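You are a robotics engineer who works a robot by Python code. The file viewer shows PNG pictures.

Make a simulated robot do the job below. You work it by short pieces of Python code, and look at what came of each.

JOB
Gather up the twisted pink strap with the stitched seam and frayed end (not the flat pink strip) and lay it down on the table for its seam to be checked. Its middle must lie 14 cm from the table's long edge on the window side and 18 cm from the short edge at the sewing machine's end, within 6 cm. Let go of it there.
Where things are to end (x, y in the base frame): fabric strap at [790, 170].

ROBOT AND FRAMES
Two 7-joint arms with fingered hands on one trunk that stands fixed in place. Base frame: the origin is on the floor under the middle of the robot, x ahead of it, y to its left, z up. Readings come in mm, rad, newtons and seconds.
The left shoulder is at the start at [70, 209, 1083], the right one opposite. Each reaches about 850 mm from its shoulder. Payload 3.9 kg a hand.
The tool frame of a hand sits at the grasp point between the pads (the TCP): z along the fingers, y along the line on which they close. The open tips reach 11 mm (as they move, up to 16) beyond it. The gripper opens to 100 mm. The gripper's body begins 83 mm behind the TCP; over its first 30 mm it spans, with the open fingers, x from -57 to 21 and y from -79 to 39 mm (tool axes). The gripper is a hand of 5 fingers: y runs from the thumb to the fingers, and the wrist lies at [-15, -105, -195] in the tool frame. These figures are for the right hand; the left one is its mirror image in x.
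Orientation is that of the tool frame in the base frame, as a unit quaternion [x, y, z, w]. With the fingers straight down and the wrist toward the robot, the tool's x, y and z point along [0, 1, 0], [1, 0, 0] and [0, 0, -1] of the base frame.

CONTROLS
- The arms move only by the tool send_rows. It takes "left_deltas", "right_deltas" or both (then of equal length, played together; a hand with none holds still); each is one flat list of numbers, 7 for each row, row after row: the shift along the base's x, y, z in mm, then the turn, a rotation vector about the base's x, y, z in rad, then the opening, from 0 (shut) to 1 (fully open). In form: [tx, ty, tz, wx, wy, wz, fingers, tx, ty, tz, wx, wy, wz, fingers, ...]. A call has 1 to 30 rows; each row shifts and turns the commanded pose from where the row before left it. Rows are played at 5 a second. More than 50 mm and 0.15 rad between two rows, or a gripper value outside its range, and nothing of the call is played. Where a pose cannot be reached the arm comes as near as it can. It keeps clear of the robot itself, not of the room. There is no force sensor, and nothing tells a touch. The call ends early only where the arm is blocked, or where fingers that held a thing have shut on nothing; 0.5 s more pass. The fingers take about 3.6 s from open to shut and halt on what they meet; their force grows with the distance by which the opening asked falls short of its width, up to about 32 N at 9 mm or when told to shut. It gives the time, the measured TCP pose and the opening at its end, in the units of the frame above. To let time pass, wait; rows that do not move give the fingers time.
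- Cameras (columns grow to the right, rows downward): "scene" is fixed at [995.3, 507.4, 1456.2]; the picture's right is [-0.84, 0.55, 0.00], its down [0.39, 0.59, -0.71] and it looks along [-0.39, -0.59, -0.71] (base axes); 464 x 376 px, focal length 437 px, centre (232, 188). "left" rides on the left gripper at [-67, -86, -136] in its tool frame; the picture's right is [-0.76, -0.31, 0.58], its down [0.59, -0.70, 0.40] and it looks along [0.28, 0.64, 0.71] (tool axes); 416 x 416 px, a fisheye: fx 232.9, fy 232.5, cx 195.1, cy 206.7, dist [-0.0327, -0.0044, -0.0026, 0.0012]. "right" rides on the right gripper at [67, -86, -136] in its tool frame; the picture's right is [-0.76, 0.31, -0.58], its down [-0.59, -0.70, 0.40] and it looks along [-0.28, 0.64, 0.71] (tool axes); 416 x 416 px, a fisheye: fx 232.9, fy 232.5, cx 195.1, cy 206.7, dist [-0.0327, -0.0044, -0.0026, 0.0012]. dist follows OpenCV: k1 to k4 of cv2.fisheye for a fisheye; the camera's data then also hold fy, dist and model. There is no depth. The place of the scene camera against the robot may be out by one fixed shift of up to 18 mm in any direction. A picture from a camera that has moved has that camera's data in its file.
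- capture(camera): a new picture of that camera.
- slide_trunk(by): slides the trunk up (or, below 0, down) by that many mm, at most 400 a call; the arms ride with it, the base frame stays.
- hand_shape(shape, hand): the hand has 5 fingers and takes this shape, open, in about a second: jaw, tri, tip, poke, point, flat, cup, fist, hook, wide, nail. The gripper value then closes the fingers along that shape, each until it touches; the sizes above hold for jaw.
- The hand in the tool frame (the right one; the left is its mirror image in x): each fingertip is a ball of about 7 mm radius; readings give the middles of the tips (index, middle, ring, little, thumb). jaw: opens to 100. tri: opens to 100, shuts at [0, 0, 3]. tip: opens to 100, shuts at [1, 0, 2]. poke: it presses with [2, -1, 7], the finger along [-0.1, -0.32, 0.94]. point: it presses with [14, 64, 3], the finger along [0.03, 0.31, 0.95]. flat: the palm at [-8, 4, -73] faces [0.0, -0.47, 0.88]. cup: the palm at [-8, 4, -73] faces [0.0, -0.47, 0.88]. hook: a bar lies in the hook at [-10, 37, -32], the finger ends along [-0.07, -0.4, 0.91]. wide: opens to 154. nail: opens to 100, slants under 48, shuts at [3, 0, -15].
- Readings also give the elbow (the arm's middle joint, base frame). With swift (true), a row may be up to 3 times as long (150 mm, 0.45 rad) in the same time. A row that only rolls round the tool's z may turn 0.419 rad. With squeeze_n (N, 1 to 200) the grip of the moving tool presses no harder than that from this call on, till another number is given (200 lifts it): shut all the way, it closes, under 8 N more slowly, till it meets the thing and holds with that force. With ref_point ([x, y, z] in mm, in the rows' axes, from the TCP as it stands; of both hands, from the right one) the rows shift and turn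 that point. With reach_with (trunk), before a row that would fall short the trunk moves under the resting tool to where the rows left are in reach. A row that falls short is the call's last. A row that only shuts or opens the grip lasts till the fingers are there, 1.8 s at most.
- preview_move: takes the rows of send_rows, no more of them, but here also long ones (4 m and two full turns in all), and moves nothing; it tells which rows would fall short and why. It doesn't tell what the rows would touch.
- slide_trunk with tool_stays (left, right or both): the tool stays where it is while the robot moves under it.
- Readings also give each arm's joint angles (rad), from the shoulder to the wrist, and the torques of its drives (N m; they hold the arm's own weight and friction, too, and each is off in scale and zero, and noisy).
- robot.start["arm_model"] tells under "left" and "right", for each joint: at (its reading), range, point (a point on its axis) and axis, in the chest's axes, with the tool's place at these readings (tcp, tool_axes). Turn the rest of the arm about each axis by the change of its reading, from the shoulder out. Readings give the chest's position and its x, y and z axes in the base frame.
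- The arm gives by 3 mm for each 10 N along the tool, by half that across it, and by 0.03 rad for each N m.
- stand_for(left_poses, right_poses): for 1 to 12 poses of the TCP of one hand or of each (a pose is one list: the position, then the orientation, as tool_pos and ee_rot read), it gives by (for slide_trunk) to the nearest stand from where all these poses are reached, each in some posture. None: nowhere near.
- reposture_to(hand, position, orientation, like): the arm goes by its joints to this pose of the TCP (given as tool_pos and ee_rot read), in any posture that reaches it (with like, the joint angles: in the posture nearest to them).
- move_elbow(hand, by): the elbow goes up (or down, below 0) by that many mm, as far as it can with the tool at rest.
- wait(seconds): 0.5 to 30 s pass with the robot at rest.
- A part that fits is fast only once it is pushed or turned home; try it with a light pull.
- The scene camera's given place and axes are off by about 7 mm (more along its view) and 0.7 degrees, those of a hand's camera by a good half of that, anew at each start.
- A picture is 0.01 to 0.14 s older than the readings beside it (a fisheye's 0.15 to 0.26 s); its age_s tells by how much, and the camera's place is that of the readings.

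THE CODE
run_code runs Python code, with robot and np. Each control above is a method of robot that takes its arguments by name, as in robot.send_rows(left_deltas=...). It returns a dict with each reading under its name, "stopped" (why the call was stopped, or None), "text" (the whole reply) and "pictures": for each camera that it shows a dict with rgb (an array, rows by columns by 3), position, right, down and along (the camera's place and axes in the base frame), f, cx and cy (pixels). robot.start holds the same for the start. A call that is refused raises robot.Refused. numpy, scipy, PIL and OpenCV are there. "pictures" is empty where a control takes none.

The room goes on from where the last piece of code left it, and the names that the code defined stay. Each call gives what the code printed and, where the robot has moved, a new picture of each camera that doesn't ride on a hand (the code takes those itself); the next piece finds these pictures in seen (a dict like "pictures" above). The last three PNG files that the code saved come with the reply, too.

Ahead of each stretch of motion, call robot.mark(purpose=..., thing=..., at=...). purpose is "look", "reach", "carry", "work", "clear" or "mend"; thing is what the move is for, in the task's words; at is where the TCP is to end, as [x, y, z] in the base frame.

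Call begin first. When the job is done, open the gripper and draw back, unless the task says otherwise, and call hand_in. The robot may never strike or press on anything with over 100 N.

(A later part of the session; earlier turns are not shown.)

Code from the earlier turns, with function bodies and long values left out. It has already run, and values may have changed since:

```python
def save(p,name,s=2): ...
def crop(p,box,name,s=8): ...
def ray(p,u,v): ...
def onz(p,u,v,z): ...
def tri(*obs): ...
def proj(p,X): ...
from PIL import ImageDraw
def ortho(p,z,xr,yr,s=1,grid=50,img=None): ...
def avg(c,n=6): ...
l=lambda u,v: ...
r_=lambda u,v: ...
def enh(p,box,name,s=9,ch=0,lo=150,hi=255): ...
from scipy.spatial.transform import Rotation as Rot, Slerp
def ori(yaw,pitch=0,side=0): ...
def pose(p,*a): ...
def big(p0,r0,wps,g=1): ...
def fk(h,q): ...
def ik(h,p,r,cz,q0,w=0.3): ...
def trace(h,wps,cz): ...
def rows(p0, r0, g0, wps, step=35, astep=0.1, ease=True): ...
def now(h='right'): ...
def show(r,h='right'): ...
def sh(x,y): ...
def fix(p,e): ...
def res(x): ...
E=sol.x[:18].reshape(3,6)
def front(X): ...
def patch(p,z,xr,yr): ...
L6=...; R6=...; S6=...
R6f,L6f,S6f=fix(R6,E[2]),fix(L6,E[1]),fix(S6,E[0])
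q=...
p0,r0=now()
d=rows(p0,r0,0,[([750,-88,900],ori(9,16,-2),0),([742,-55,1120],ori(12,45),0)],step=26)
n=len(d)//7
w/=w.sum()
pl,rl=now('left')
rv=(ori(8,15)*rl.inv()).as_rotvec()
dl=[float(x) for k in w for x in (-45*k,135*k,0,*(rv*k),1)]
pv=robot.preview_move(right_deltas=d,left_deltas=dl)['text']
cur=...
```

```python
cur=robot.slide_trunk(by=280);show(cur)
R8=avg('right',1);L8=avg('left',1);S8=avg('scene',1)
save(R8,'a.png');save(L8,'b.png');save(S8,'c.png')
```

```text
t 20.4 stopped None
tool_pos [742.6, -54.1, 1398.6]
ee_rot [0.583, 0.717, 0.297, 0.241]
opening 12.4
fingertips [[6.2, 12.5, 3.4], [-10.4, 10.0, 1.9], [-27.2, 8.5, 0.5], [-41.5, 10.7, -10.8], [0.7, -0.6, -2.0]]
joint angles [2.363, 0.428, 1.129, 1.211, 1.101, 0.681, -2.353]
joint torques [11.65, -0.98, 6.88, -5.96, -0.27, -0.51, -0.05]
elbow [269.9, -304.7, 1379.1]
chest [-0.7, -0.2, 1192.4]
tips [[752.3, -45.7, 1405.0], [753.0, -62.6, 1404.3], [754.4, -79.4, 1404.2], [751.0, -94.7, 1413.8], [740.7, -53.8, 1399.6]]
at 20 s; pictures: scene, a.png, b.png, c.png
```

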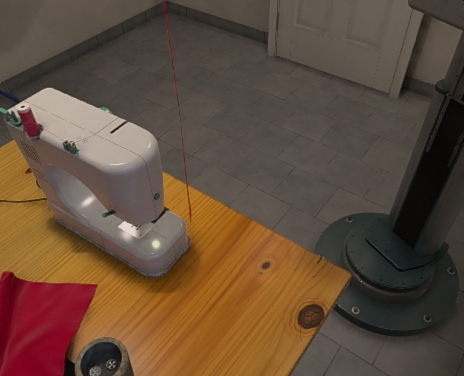

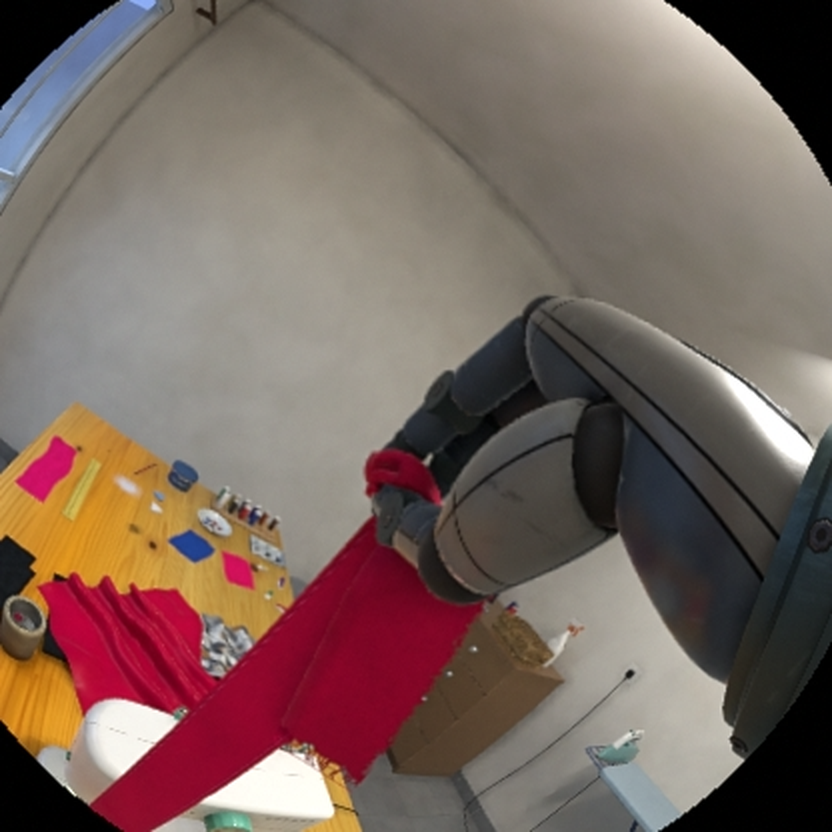

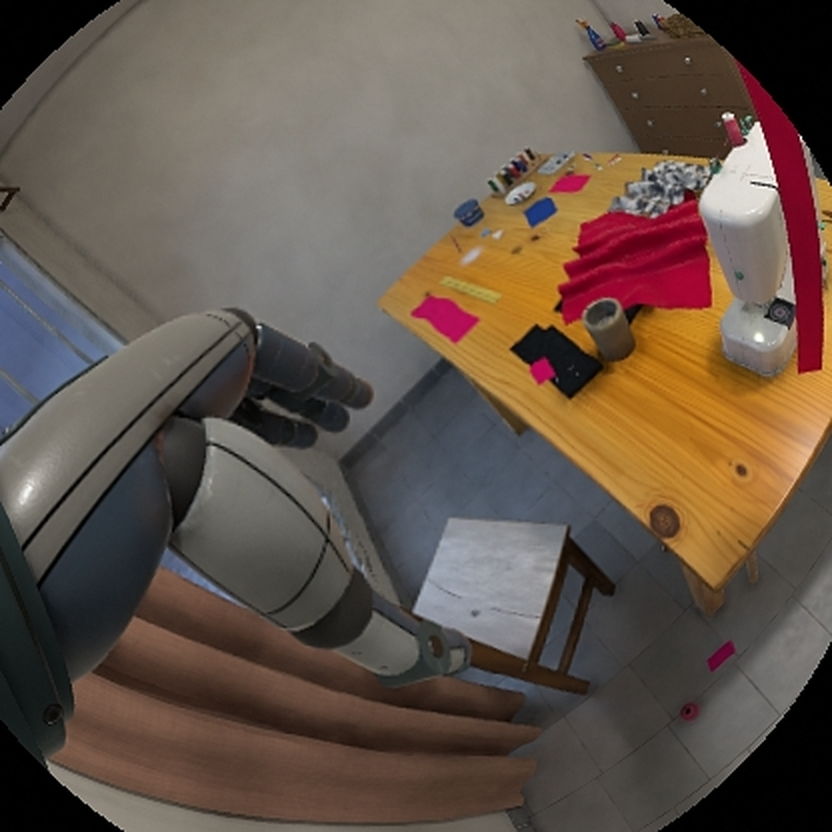

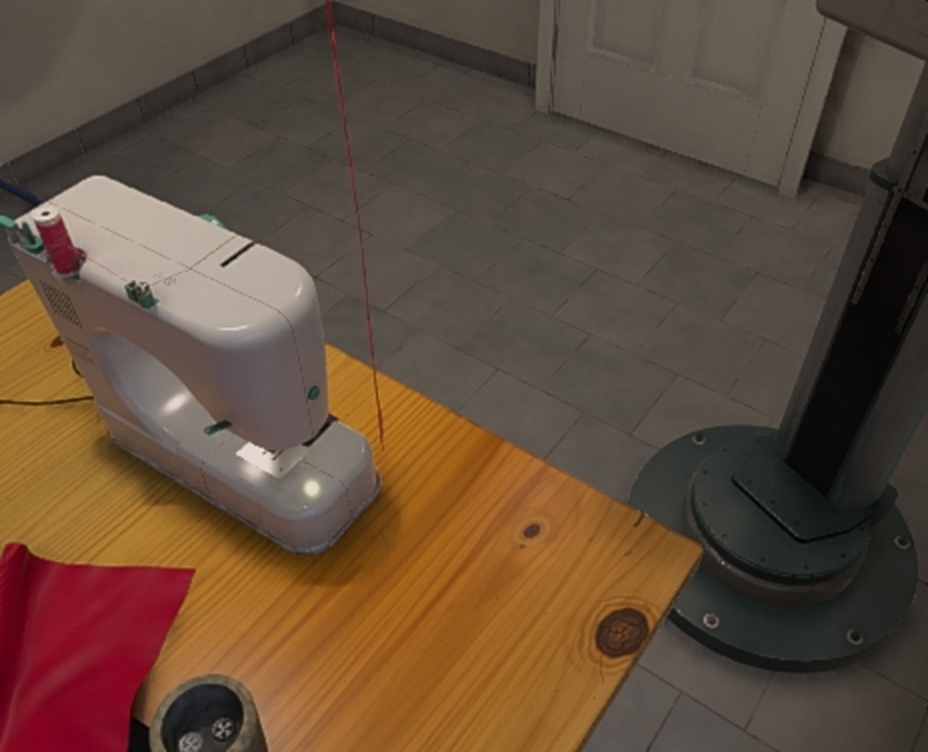

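```python
L8=avg('left',4);S8=avg('scene',4)
L8f,S8f,R8f=fix(L8,E[1]),fix(S8,E[0]),fix(R8,E[2])
crop(L8,(356,140,416,200),'a.png',14);crop(S8,(160,180,220,240),'b.png',14)
print(tri((L8f,798/2,372/2),(S8f,383/2,448/2)),tri((L8f,821/2,370/2),(S8f,379/2,420/2)))
```

```text
(array([768.5, -33.2, 767.1]), [np.float64(1.7), np.float64(1.7)]) (array([750.4, -73.7, 759.6]), [np.float64(0.1), np.float64(0.1)])
at 23 s; pictures: a.png, b.png
```

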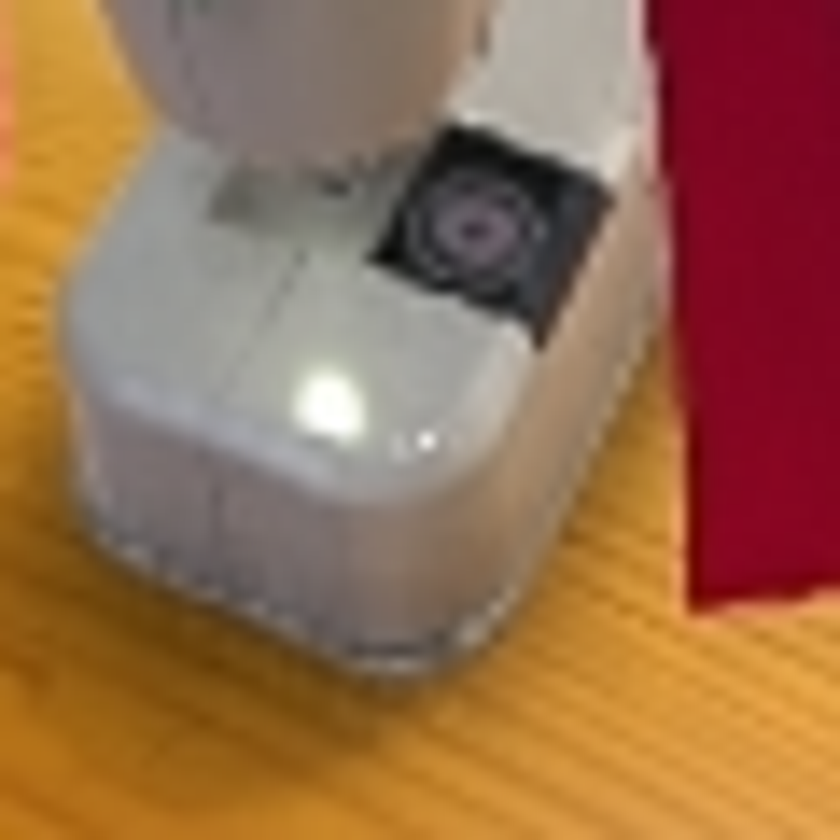

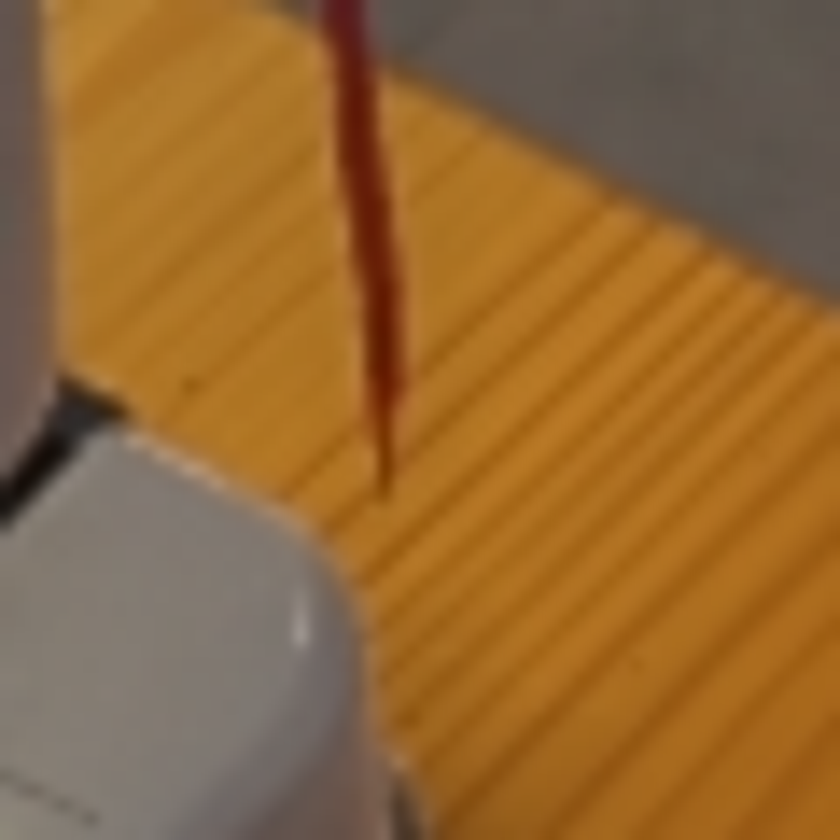

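```python
def path_rows(Ps,Rs,G):
    out=[]
    for i in range(len(Ps)-1): out+=list(Ps[i+1]-Ps[i])+list((Rs[i+1]*Rs[i].inv()).as_rotvec())+[G[i+1]]
    return [float(x) for x in out]
p0,r0=now();n=11
t=np.linspace(0,1,n+1);s_=(1-np.cos(np.pi*t))/2
pe=np.array([692,205,1404.])
Ps=p0+np.outer(s_,pe-p0);Ps[:,2]+=26*np.sin(np.pi*t).clip(0)**0.7
Rs=Slerp([0,1],Rot.concatenate([r0,ori(14,55)]))(s_)
d=path_rows(Ps,Rs,np.zeros(n+1))
print(robot.preview_move(right_deltas=d+big(pe,ori(14,55),[([818,130,1235],ori(14,55)),([692,205,1050],ori(14,50))],0))['text'])
pv=robot.preview_move(right_deltas=d)['text']
if 'every row is in reach' in pv:
    cur=robot.send_rows(right_deltas=d);show(cur)
    L9=avg('left',1);S9=avg('scene',1)
    save(L9,'b.png');save(S9,'c.png')
```

```text
every row is in reach
right fingertips at the last pose, as now bent (base frame): [[699.0, 213.0, 1058.0], [701.0, 196.0, 1058.0], [704.0, 180.0, 1057.0], [700.0, 163.0, 1067.0], [689.0, 205.0, 1052.0]]
t 25.2 stopped None
tool_pos [690.7, 204.0, 1405.5]
ee_rot [0.545, 0.7, 0.363, 0.287]
opening 12.4
fingertips [[6.2, 12.5, 3.4], [-10.4, 10.0, 1.9], [-27.2, 8.5, 0.5], [-41.5, 10.7, -10.8], [1.4, -0.3, -2.4]]
joint angles [2.363, -0.197, 1.101, 0.916, 0.789, 0.824, -1.864]
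joint torques [10.53, 9.54, 3.15, -6.93, -0.62, -0.25, 0.02]
elbow [271.6, -125.7, 1380.0]
chest [-0.8, -0.3, 1192.5]
tips [[698.8, 212.5, 1413.8], [700.3, 195.7, 1412.7], [702.4, 178.9, 1412.4], [698.1, 163.2, 1420.7], [688.3, 204.8, 1406.6]]
at 25 s; pictures: scene, b.png, c.png
```

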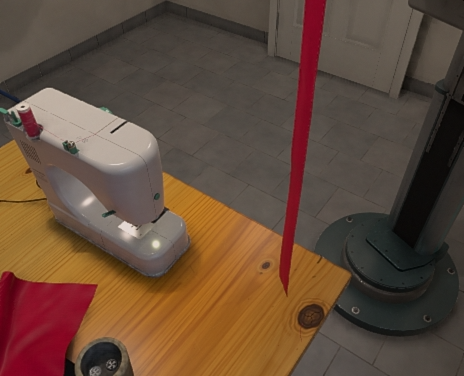

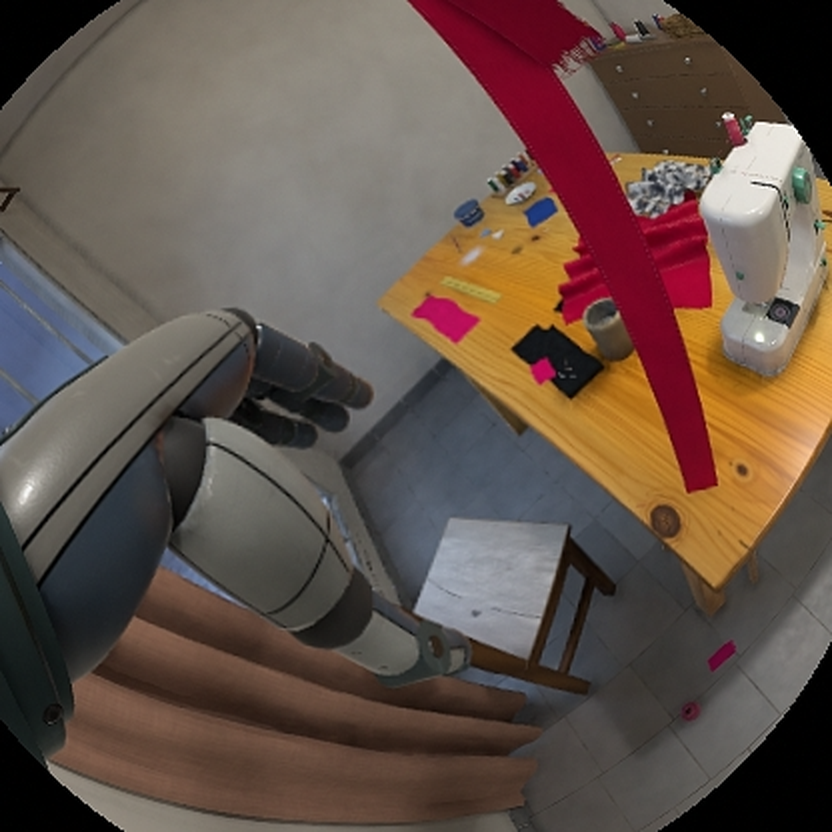

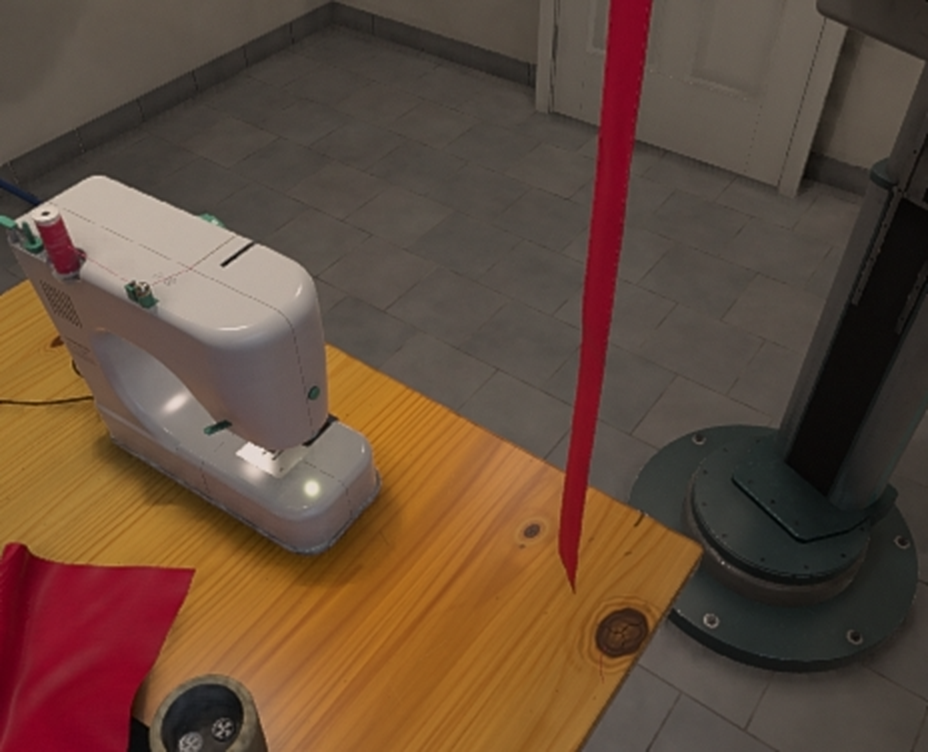

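```python
L9f,S9f=fix(L9,E[1]),fix(S9,E[0])
a=tri((L9f,686/2,492/2),(S9f,575/2,592/2));b=tri((L9f,718/2,484/2),(S9f,559/2,550/2));print(a,b,np.degrees(np.arctan2(*(a[0]-b[0])[1::-1])))
S9b=avg('scene',1);L9b=avg('left',1);crop(S9b,(240,220,330,320),'a.png',8);crop(L9b,(310,190,400,290),'b.png',8)
```

```text
(array([709.8, 216.7, 778.1]), [np.float64(1.7), np.float64(1.7)]) (array([694.4, 172.8, 776.1]), [np.float64(1.3), np.float64(1.3)]) 70.66926901826487
at 27 s; pictures: a.png, b.png
```

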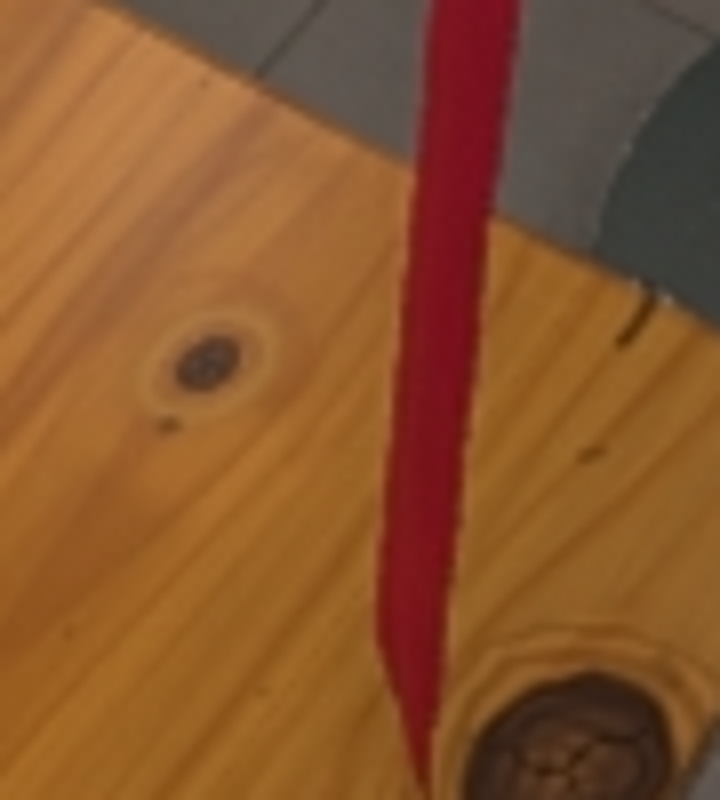

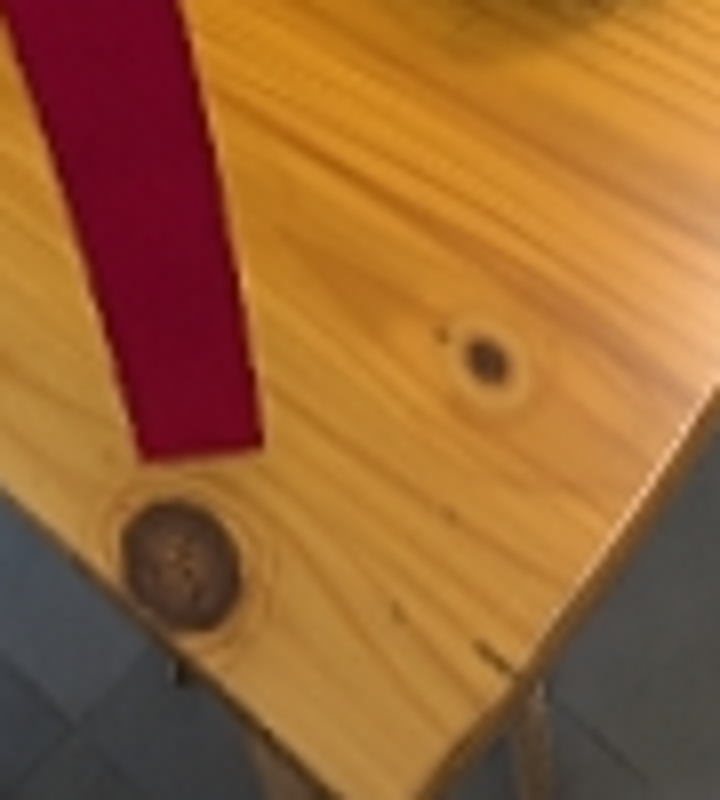

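```python
p0,r0=now()
def stroke(a,b,n,m=0.6):
    t=np.linspace(0,1,n+1)[1:];s_=m*(1-np.cos(np.pi*t))/2+(1-m)*t
    Q=a+np.outer(s_,b-a);Q[:,2]=a[2]+t*(b[2]-a[2]);return Q
for far in ([816,152,1240],[814,147,1240],[812,143,1240]):
    far=np.array(far,float);near=np.array([700,200,1070.])
    Ps=np.vstack([p0,stroke(p0,far,9),stroke(far,near,9)])
    Rs=Slerp([0,9,18],Rot.concatenate([r0,ori(16,60),ori(14,48)]))(np.arange(19))
    d=path_rows(Ps,Rs,np.zeros(19));pv=robot.preview_move(right_deltas=d)['text'];print(far,pv)
    if 'every row is in reach' in pv:
        cur=robot.send_rows(right_deltas=d);show(cur)
        L10=avg('left',1);S10=avg('scene',1)
        crop(S10,(160,210,340,360),'a.png',6);crop(L10,(280,160,400,290),'b.png',7);break
```

```text
[ 816.  152. 1240.] every row is in reach
right fingertips at the last pose, as now bent (base frame): [[709.0, 209.0, 1076.0], [711.0, 192.0, 1076.0], [713.0, 176.0, 1075.0], [710.0, 159.0, 1085.0], [699.0, 201.0, 1071.0]]
t 33.7 stopped None
tool_pos [699.8, 201.7, 1068.7]
ee_rot [0.563, 0.719, 0.322, 0.25]
opening 12.4
fingertips [[6.2, 12.5, 3.4], [-10.4, 10.0, 1.9], [-27.2, 8.5, 0.5], [-41.5, 10.7, -10.8], [1.4, -0.3, -2.4]]
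joint angles [1.909, -0.208, 0.887, 1.194, 0.07, 1.066, -1.274]
joint torques [11.92, 4.31, 5.42, -5.38, -0.48, 0.18, -0.05]
elbow [338.2, -126.6, 1267.4]
chest [-0.9, -0.2, 1192.7]
tips [[708.9, 210.3, 1075.8], [710.2, 193.5, 1074.8], [712.2, 176.7, 1074.6], [708.9, 161.2, 1083.7], [697.5, 202.6, 1070.1]]
at 34 s; pictures: scene, a.png, b.png
```

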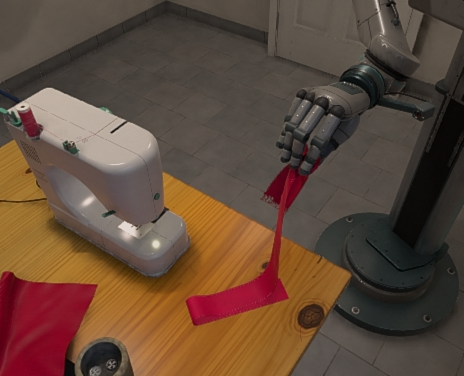

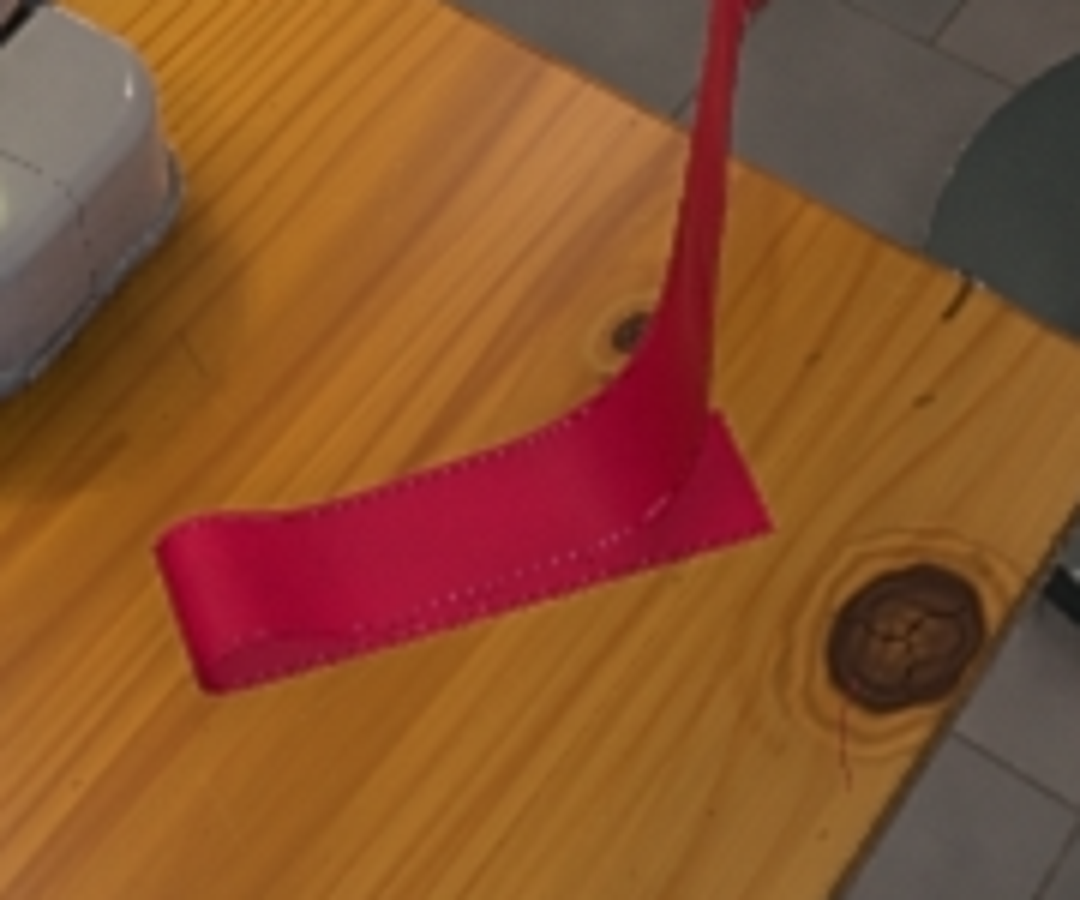

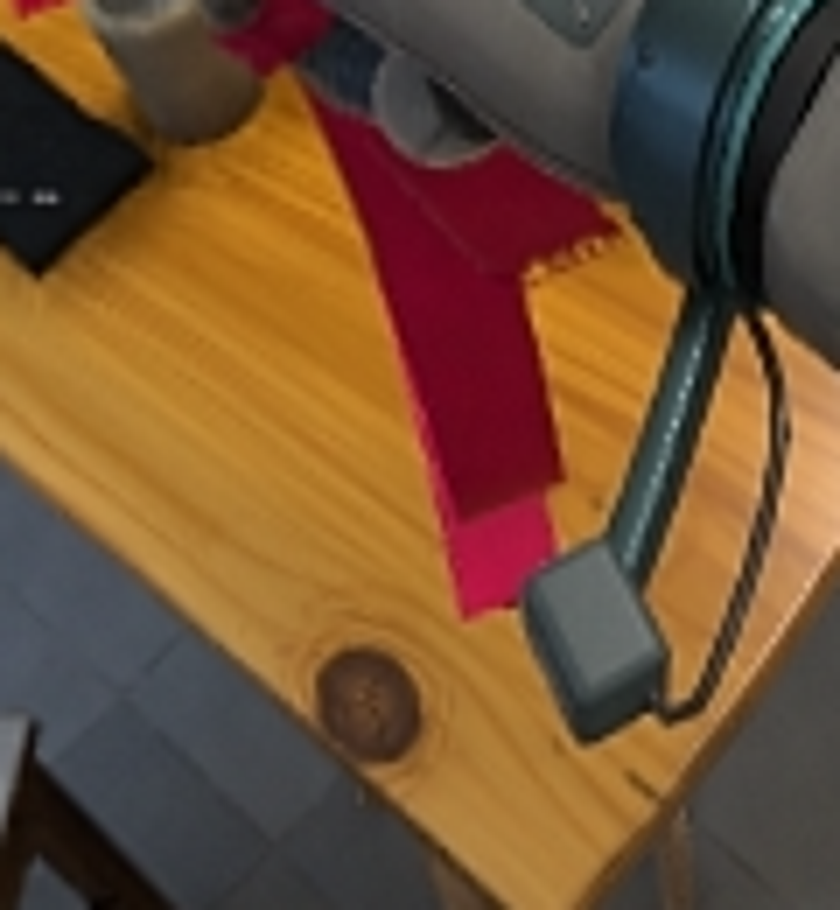

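```python
S10f=fix(S10,E[0])
for n_,uv,z in [('end L',(773,528),764),('end R',(718,410),764),('loop L',(203,682),773),('loop R',(155,548),773)]:
    print(n_,onz(S10f,160+uv[0]/6,210+uv[1]/6,z))
print('tail',tri((S10f,263,197),(fix(L10,E[1]),280+622/7,160+235/7)),tri((S10f,279,205),(fix(L10,E[1]),280+500/7,160+278/7)))
cur=robot.slide_trunk(by=-250,tool_stays='right');show(cur);print(cur['left_tool_pos'])
```

```text
end L [704.42 213.5  764.  ]
end R [693.27 171.52 764.  ]
loop L [874.22 168.32 773.  ]
loop R [865.32 123.51 773.  ]
tail (array([698.3, 117.5, 934.7]), [np.float64(5.0), np.float64(5.0)]) (array([698.3, 161.9, 954. ]), [np.float64(7.1), np.float64(7.1)])
t 39.3 stopped None
tool_pos [700.1, 200.4, 1070.1]
ee_rot [0.562, 0.72, 0.322, 0.249]
opening 12.4
fingertips [[6.2, 12.5, 3.4], [-10.4, 10.0, 1.9], [-27.2, 8.5, 0.5], [-41.5, 10.7, -10.8], [1.4, -0.3, -2.4]]
joint angles [2.243, -0.145, 1.143, 1.023, 0.693, 0.883, -1.852]
joint torques [11.34, 8.64, 4.74, -5.99, -0.65, -0.13, 0.01]
elbow [298.5, -140.3, 1110.6]
chest [0.8, -0.2, 942.9]
tips [[709.1, 209.0, 1077.1], [710.5, 192.3, 1076.2], [712.6, 175.5, 1076.0], [709.4, 159.9, 1085.1], [697.8, 201.3, 1071.5]]
[514.6, 347.4, 982.1]
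at 39 s; pictures: scene
```

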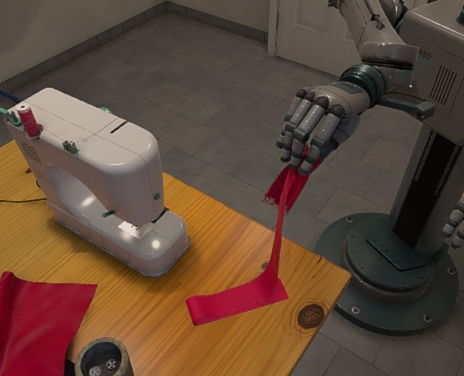

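```python
robot.mark(purpose="carry",thing="twisted pink strap",at=[752,197,788])
p0,r0=now()
for far,pe_ in (([814,156,895],35),([812,152,895],38),([808,150,895],42)):
    far=np.array(far,float);end=np.array([752,197,788.])
    Q=stroke(far,end+[0,0,5],6)
    Ps=np.vstack([p0,stroke(p0,far,9),Q,end])
    Rs=Slerp([0,9,16],Rot.concatenate([r0,ori(18,55),ori(22,pe_)]))(np.arange(17))
    d=path_rows(Ps,Rs,np.zeros(17));pv=robot.preview_move(right_deltas=d)['text'];print(far,pv)
    if 'every row is in reach' in pv:
        cur=robot.send_rows(right_deltas=d);show(cur)
        L11=avg('left',1);S11=avg('scene',1);R11=avg('right',1)
        crop(S11,(160,190,360,360),'a.png',6);crop(L11,(280,70,416,220),'b.png',7);save(R11,'c.png');break
```

```text
[814. 156. 895.] every row is in reach
right fingertips at the last pose, as now bent (base frame): [[761.0, 207.0, 791.0], [766.0, 191.0, 790.0], [770.0, 175.0, 791.0], [771.0, 160.0, 802.0], [751.0, 198.0, 788.0]]
t 43.0 stopped None
tool_pos [752.7, 197.9, 787.6]
ee_rot [0.532, 0.792, 0.249, 0.166]
opening 12.3
fingertips [[6.2, 12.5, 3.4], [-10.4, 10.0, 1.9], [-27.2, 8.5, 0.5], [-41.5, 10.7, -10.8], [0.6, -1.0, -1.9]]
joint angles [1.742, -0.218, 0.965, 0.794, 0.552, 0.527, -1.646]
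joint torques [13.48, 2.9, 4.85, -5.05, -0.26, -0.1, -0.1]
elbow [344.2, -121.0, 973.4]
chest [0.6, -0.2, 942.6]
tips [[761.6, 208.3, 792.0], [765.2, 191.8, 791.7], [769.7, 175.5, 792.0], [770.8, 160.5, 802.5], [750.7, 197.7, 788.6]]
at 43 s; pictures: scene, a.png, b.png, c.png
```

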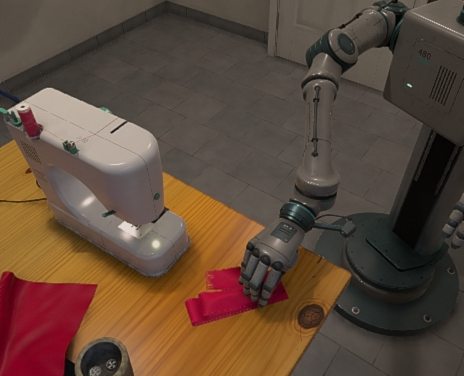

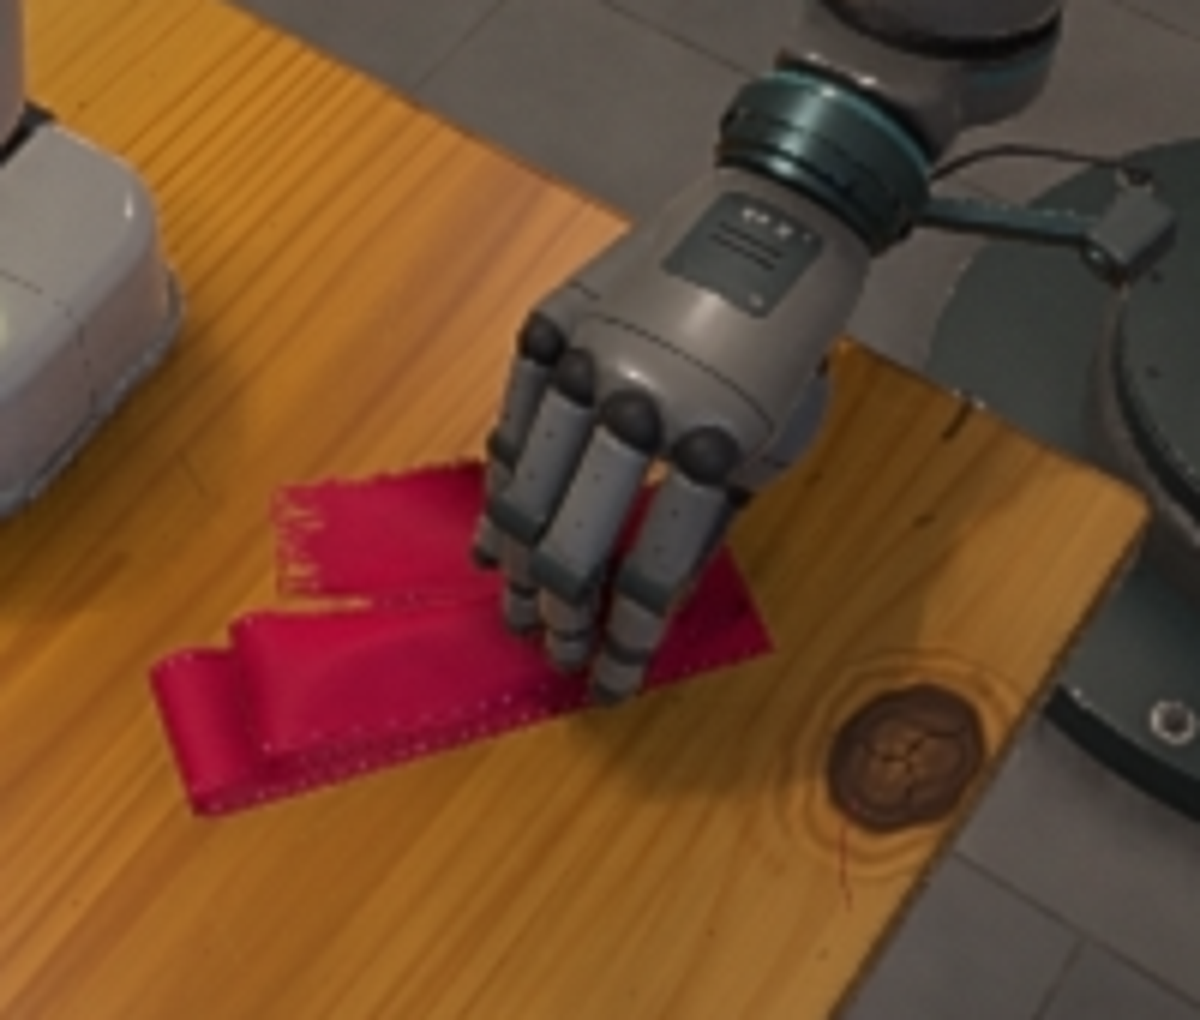

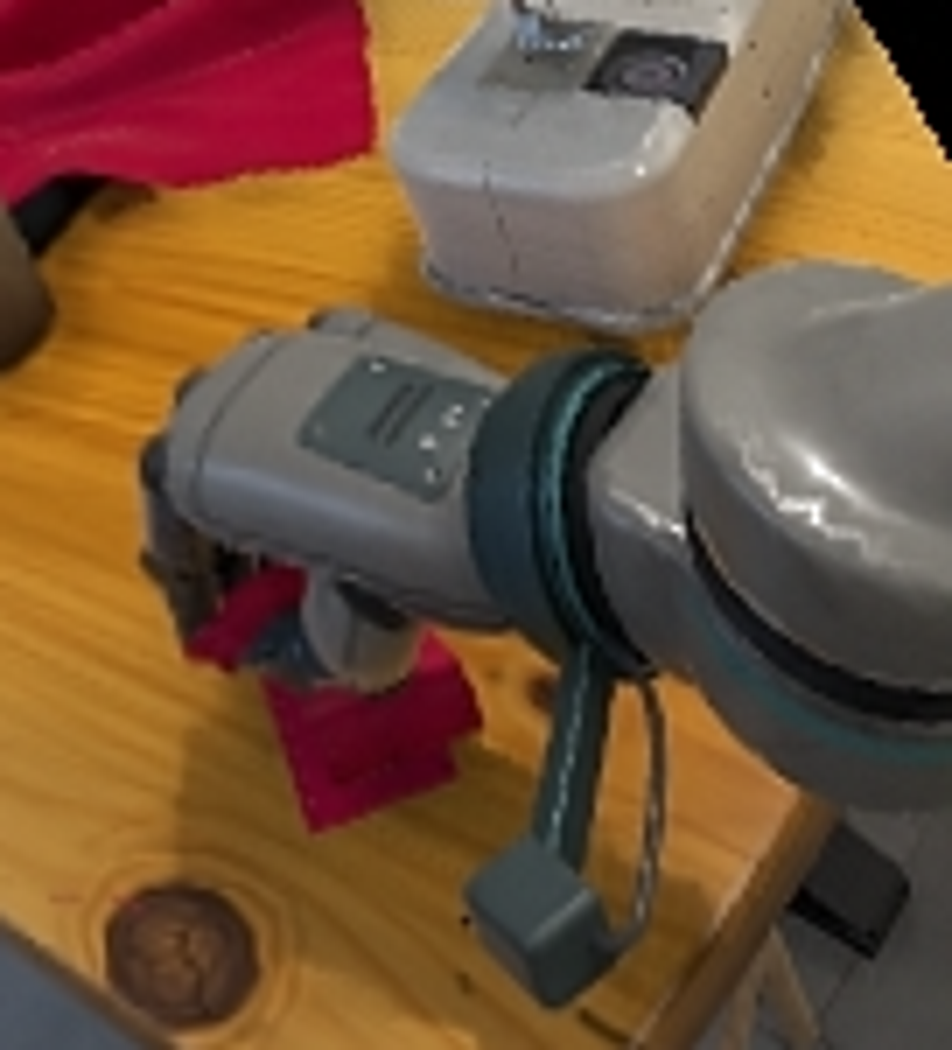

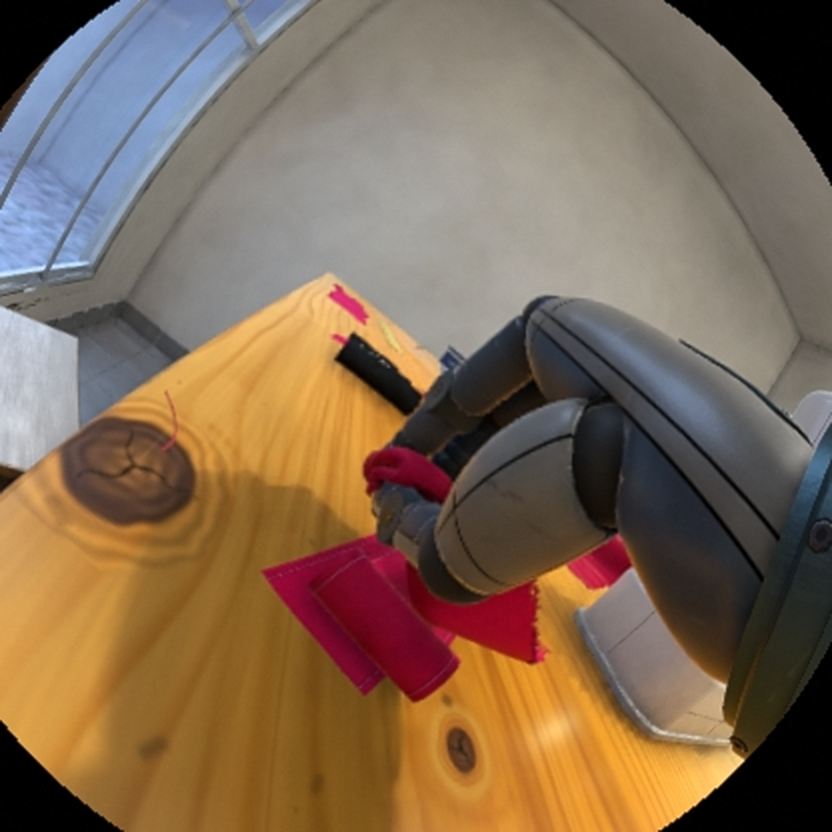

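```python
robot.mark(purpose="clear",thing="twisted pink strap",at=[640,90,950])
d=[]
for g,dz in zip([.2,.27,.34,.41,.48,.55,.6],[1.5,3,3,3,3,4,6]): d+=[0,0,dz,0,0,0,g]
d+=[-2,-1,14,0,0,0,.65,-5,-3,20,0,0,0,.7,-6,-4,16,0,0,0,.72]
pv=robot.preview_move(right_deltas=d)['text'];print(pv)
if 'every row is in reach' in pv:
    cur=robot.send_rows(right_deltas=d);show(cur)
    L12=avg('left',1);S12=avg('scene',1);R12=avg('right',1)
    crop(S12,(160,170,360,360),'a.png',5);save(R12,'c.png')
```

```text
every row is in reach
right fingertips at the last pose, as now bent (base frame): [[748.0, 199.0, 864.0], [753.0, 183.0, 864.0], [757.0, 167.0, 864.0], [758.0, 152.0, 875.0], [738.0, 190.0, 861.0]]
t 45.3 stopped None
tool_pos [738.9, 189.5, 859.9]
ee_rot [0.532, 0.792, 0.249, 0.166]
opening 71.3
fingertips [[5.9, 43.6, 3.2], [-10.9, 42.4, 4.1], [-27.3, 42.6, -0.6], [-43.2, 43.0, -16.0], [0.1, -43.9, 2.5]]
joint angles [1.937, -0.143, 0.983, 0.963, 0.724, 0.574, -1.752]
joint torques [12.92, 4.77, 5.29, -6.13, -0.26, -0.1, -0.1]
elbow [339.7, -144.0, 1028.6]
chest [0.5, -0.3, 942.6]
tips [[771.5, 209.2, 882.2], [777.4, 193.4, 880.7], [781.3, 177.3, 884.7], [779.5, 159.4, 897.5], [706.8, 176.5, 832.8]]
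at 45 s; pictures: scene, a.png, c.png
```

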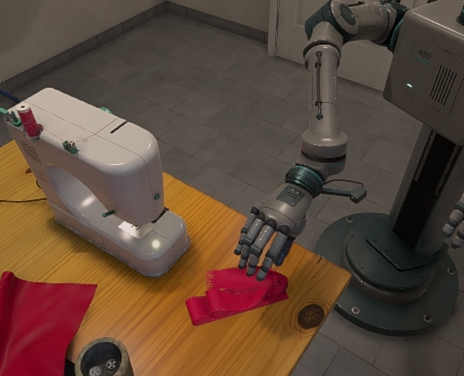

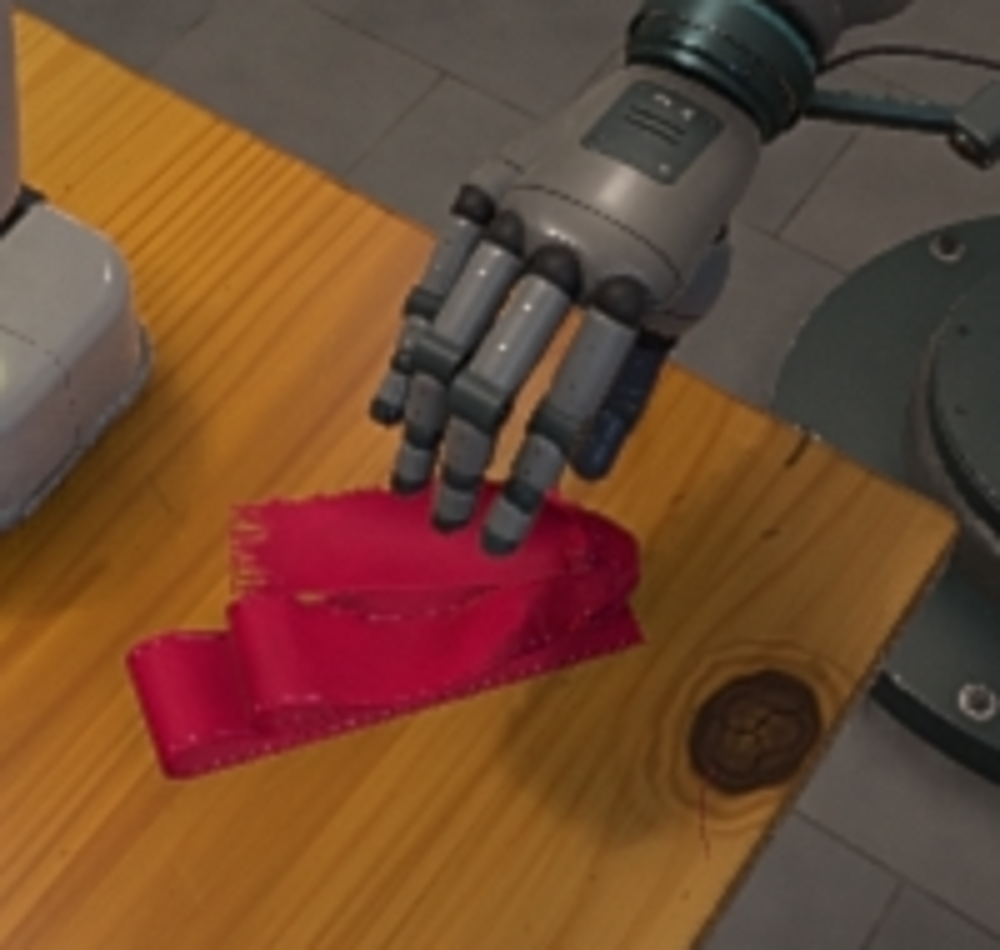

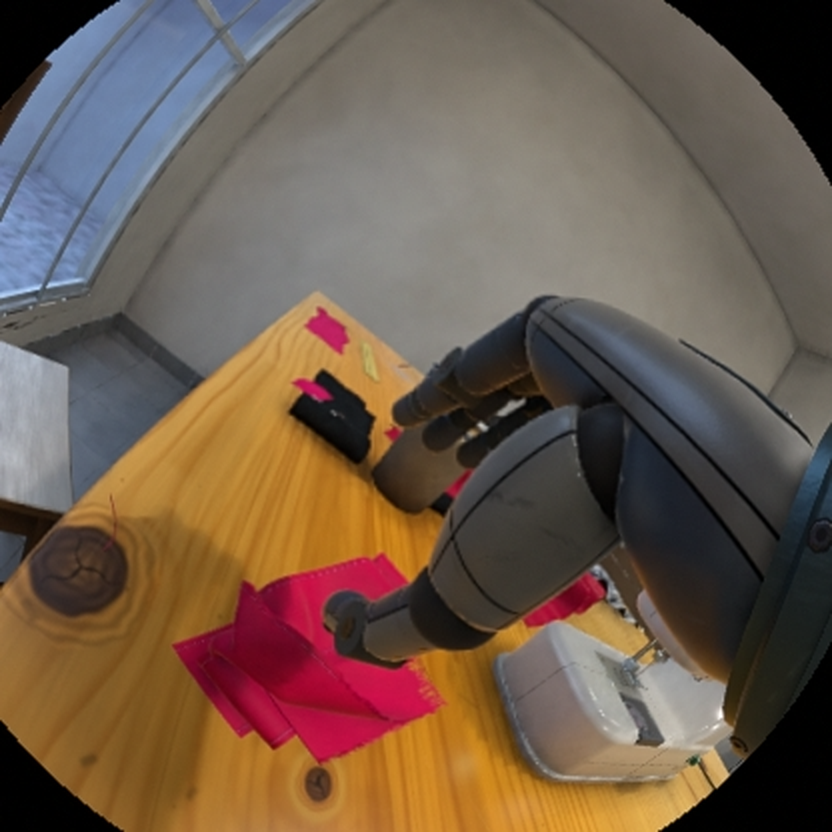

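```python
robot.mark(purpose="clear",thing="twisted pink strap",at=[600,40,960])
p0,r0=now()
d=rows(p0,r0,.72,[([600,40,960],ori(18,25),1)],step=40)
pv=robot.preview_move(right_deltas=d)['text'];print(pv)
if 'every row is in reach' in pv:
    cur=robot.send_rows(right_deltas=d);show(cur)
    S13=avg('scene',3);L13=avg('left',3)
    for nm,p in (('a',fix(S13,E[0])),('b',fix(L13,E[1]))):
        a=np.array(ortho(p,770,(640,930),(60,280),1,0)).astype(float)
        m=(a[...,0]>80)&(a[...,1]<0.3*a[...,0]);ii,jj=np.nonzero(m)
        print(nm,'centroid',930-ii.mean(),280-jj.mean(),'box',930-ii.max(),930-ii.min(),280-jj.max(),280-jj.min())
        im=ortho(p,768,(540,1000),(-50,400),2,50);dd=ImageDraw.Draw(im);cx,cy=(400-170)*2,(1000-790)*2
        dd.ellipse([cx-120,cy-120,cx+120,cy+120],outline='cyan');dd.ellipse([cx-3,cy-3,cx+3,cy+3],fill='cyan');im.save(nm+'.png')
    print('knob',onz(fix(S13,E[0]),157.1,196.5,926.3))
```

```text
every row is in reach
right fingertips at the last pose, as now bent (base frame): [[638.0, 58.0, 976.0], [643.0, 42.0, 975.0], [647.0, 25.0, 978.0], [645.0, 9.0, 993.0], [564.0, 28.0, 939.0]]
t 47.3 stopped None
tool_pos [600.6, 40.4, 959.9]
ee_rot [0.575, 0.789, 0.175, 0.131]
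opening 99.8
fingertips [[7.5, 55.1, 0.7], [-11.7, 57.3, 4.2], [-26.7, 57.4, 0.0], [-42.8, 53.8, -20.5], [0.2, -58.2, 4.1]]
joint angles [2.487, 0.421, 0.991, 1.813, 1.03, 0.845, -1.991]
joint torques [9.63, 1.54, 6.69, -6.63, -0.44, -0.18, -0.16]
elbow [250.2, -303.5, 1150.0]
chest [-0.1, -0.5, 941.9]
tips [[646.0, 63.0, 982.7], [655.2, 45.7, 980.6], [658.1, 30.9, 984.5], [651.6, 12.0, 1001.6], [552.1, 24.9, 931.4]]
a centroid 774.5564539210075 156.66363766456783 box 684 875 92 215
b centroid 777.154867902496 156.86060429134432 box 687 883 91 214
knob [843.15   6.45 926.3 ]
at 47 s; pictures: scene, a.png, b.png
```

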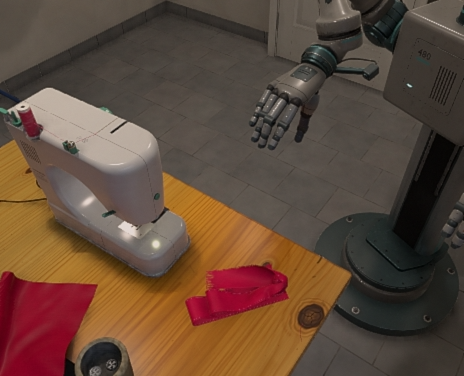

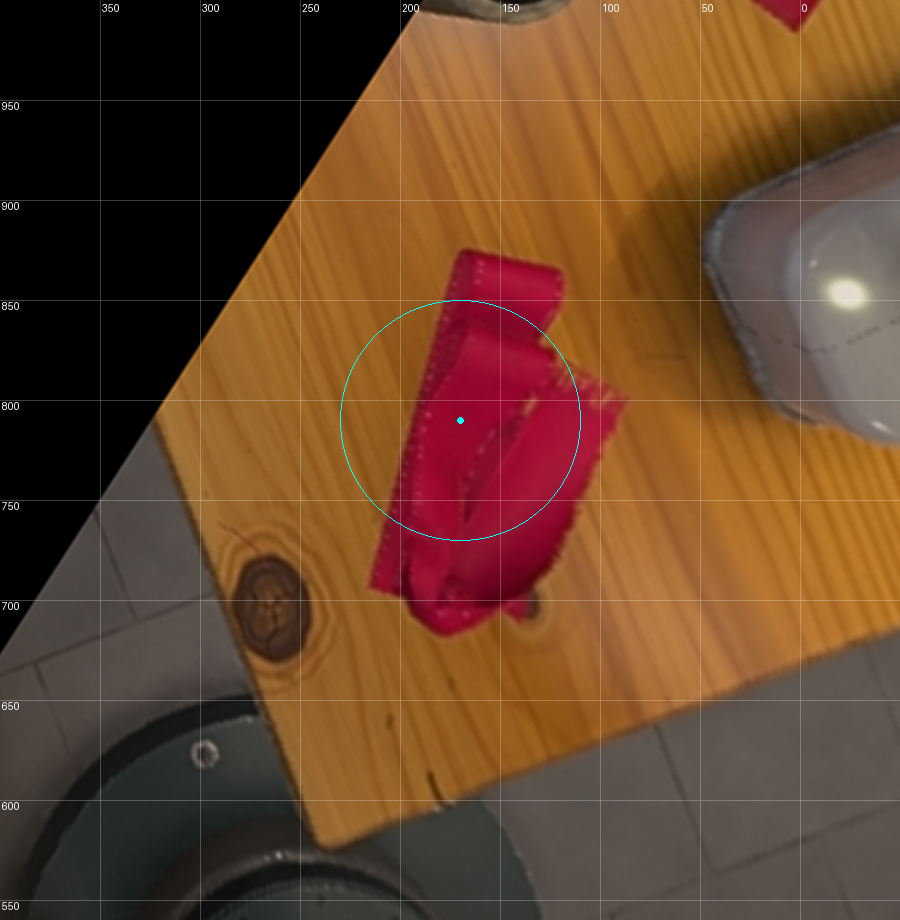

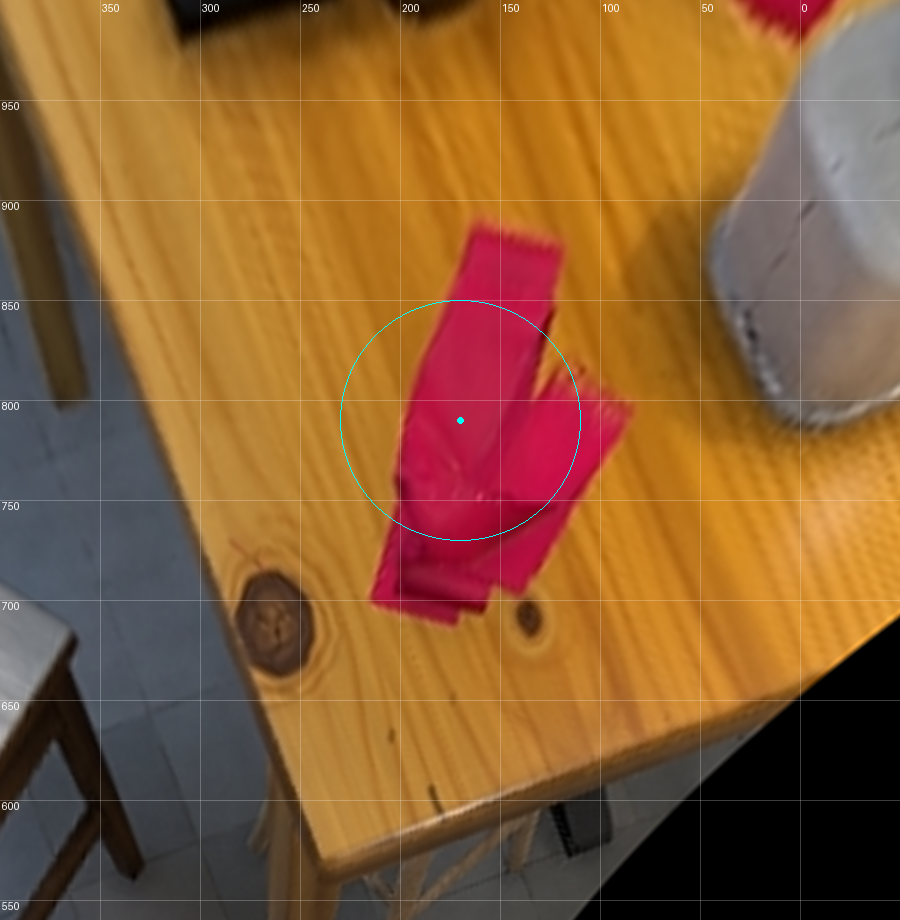

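Request:
hand_in()

```text
Handed in.
```

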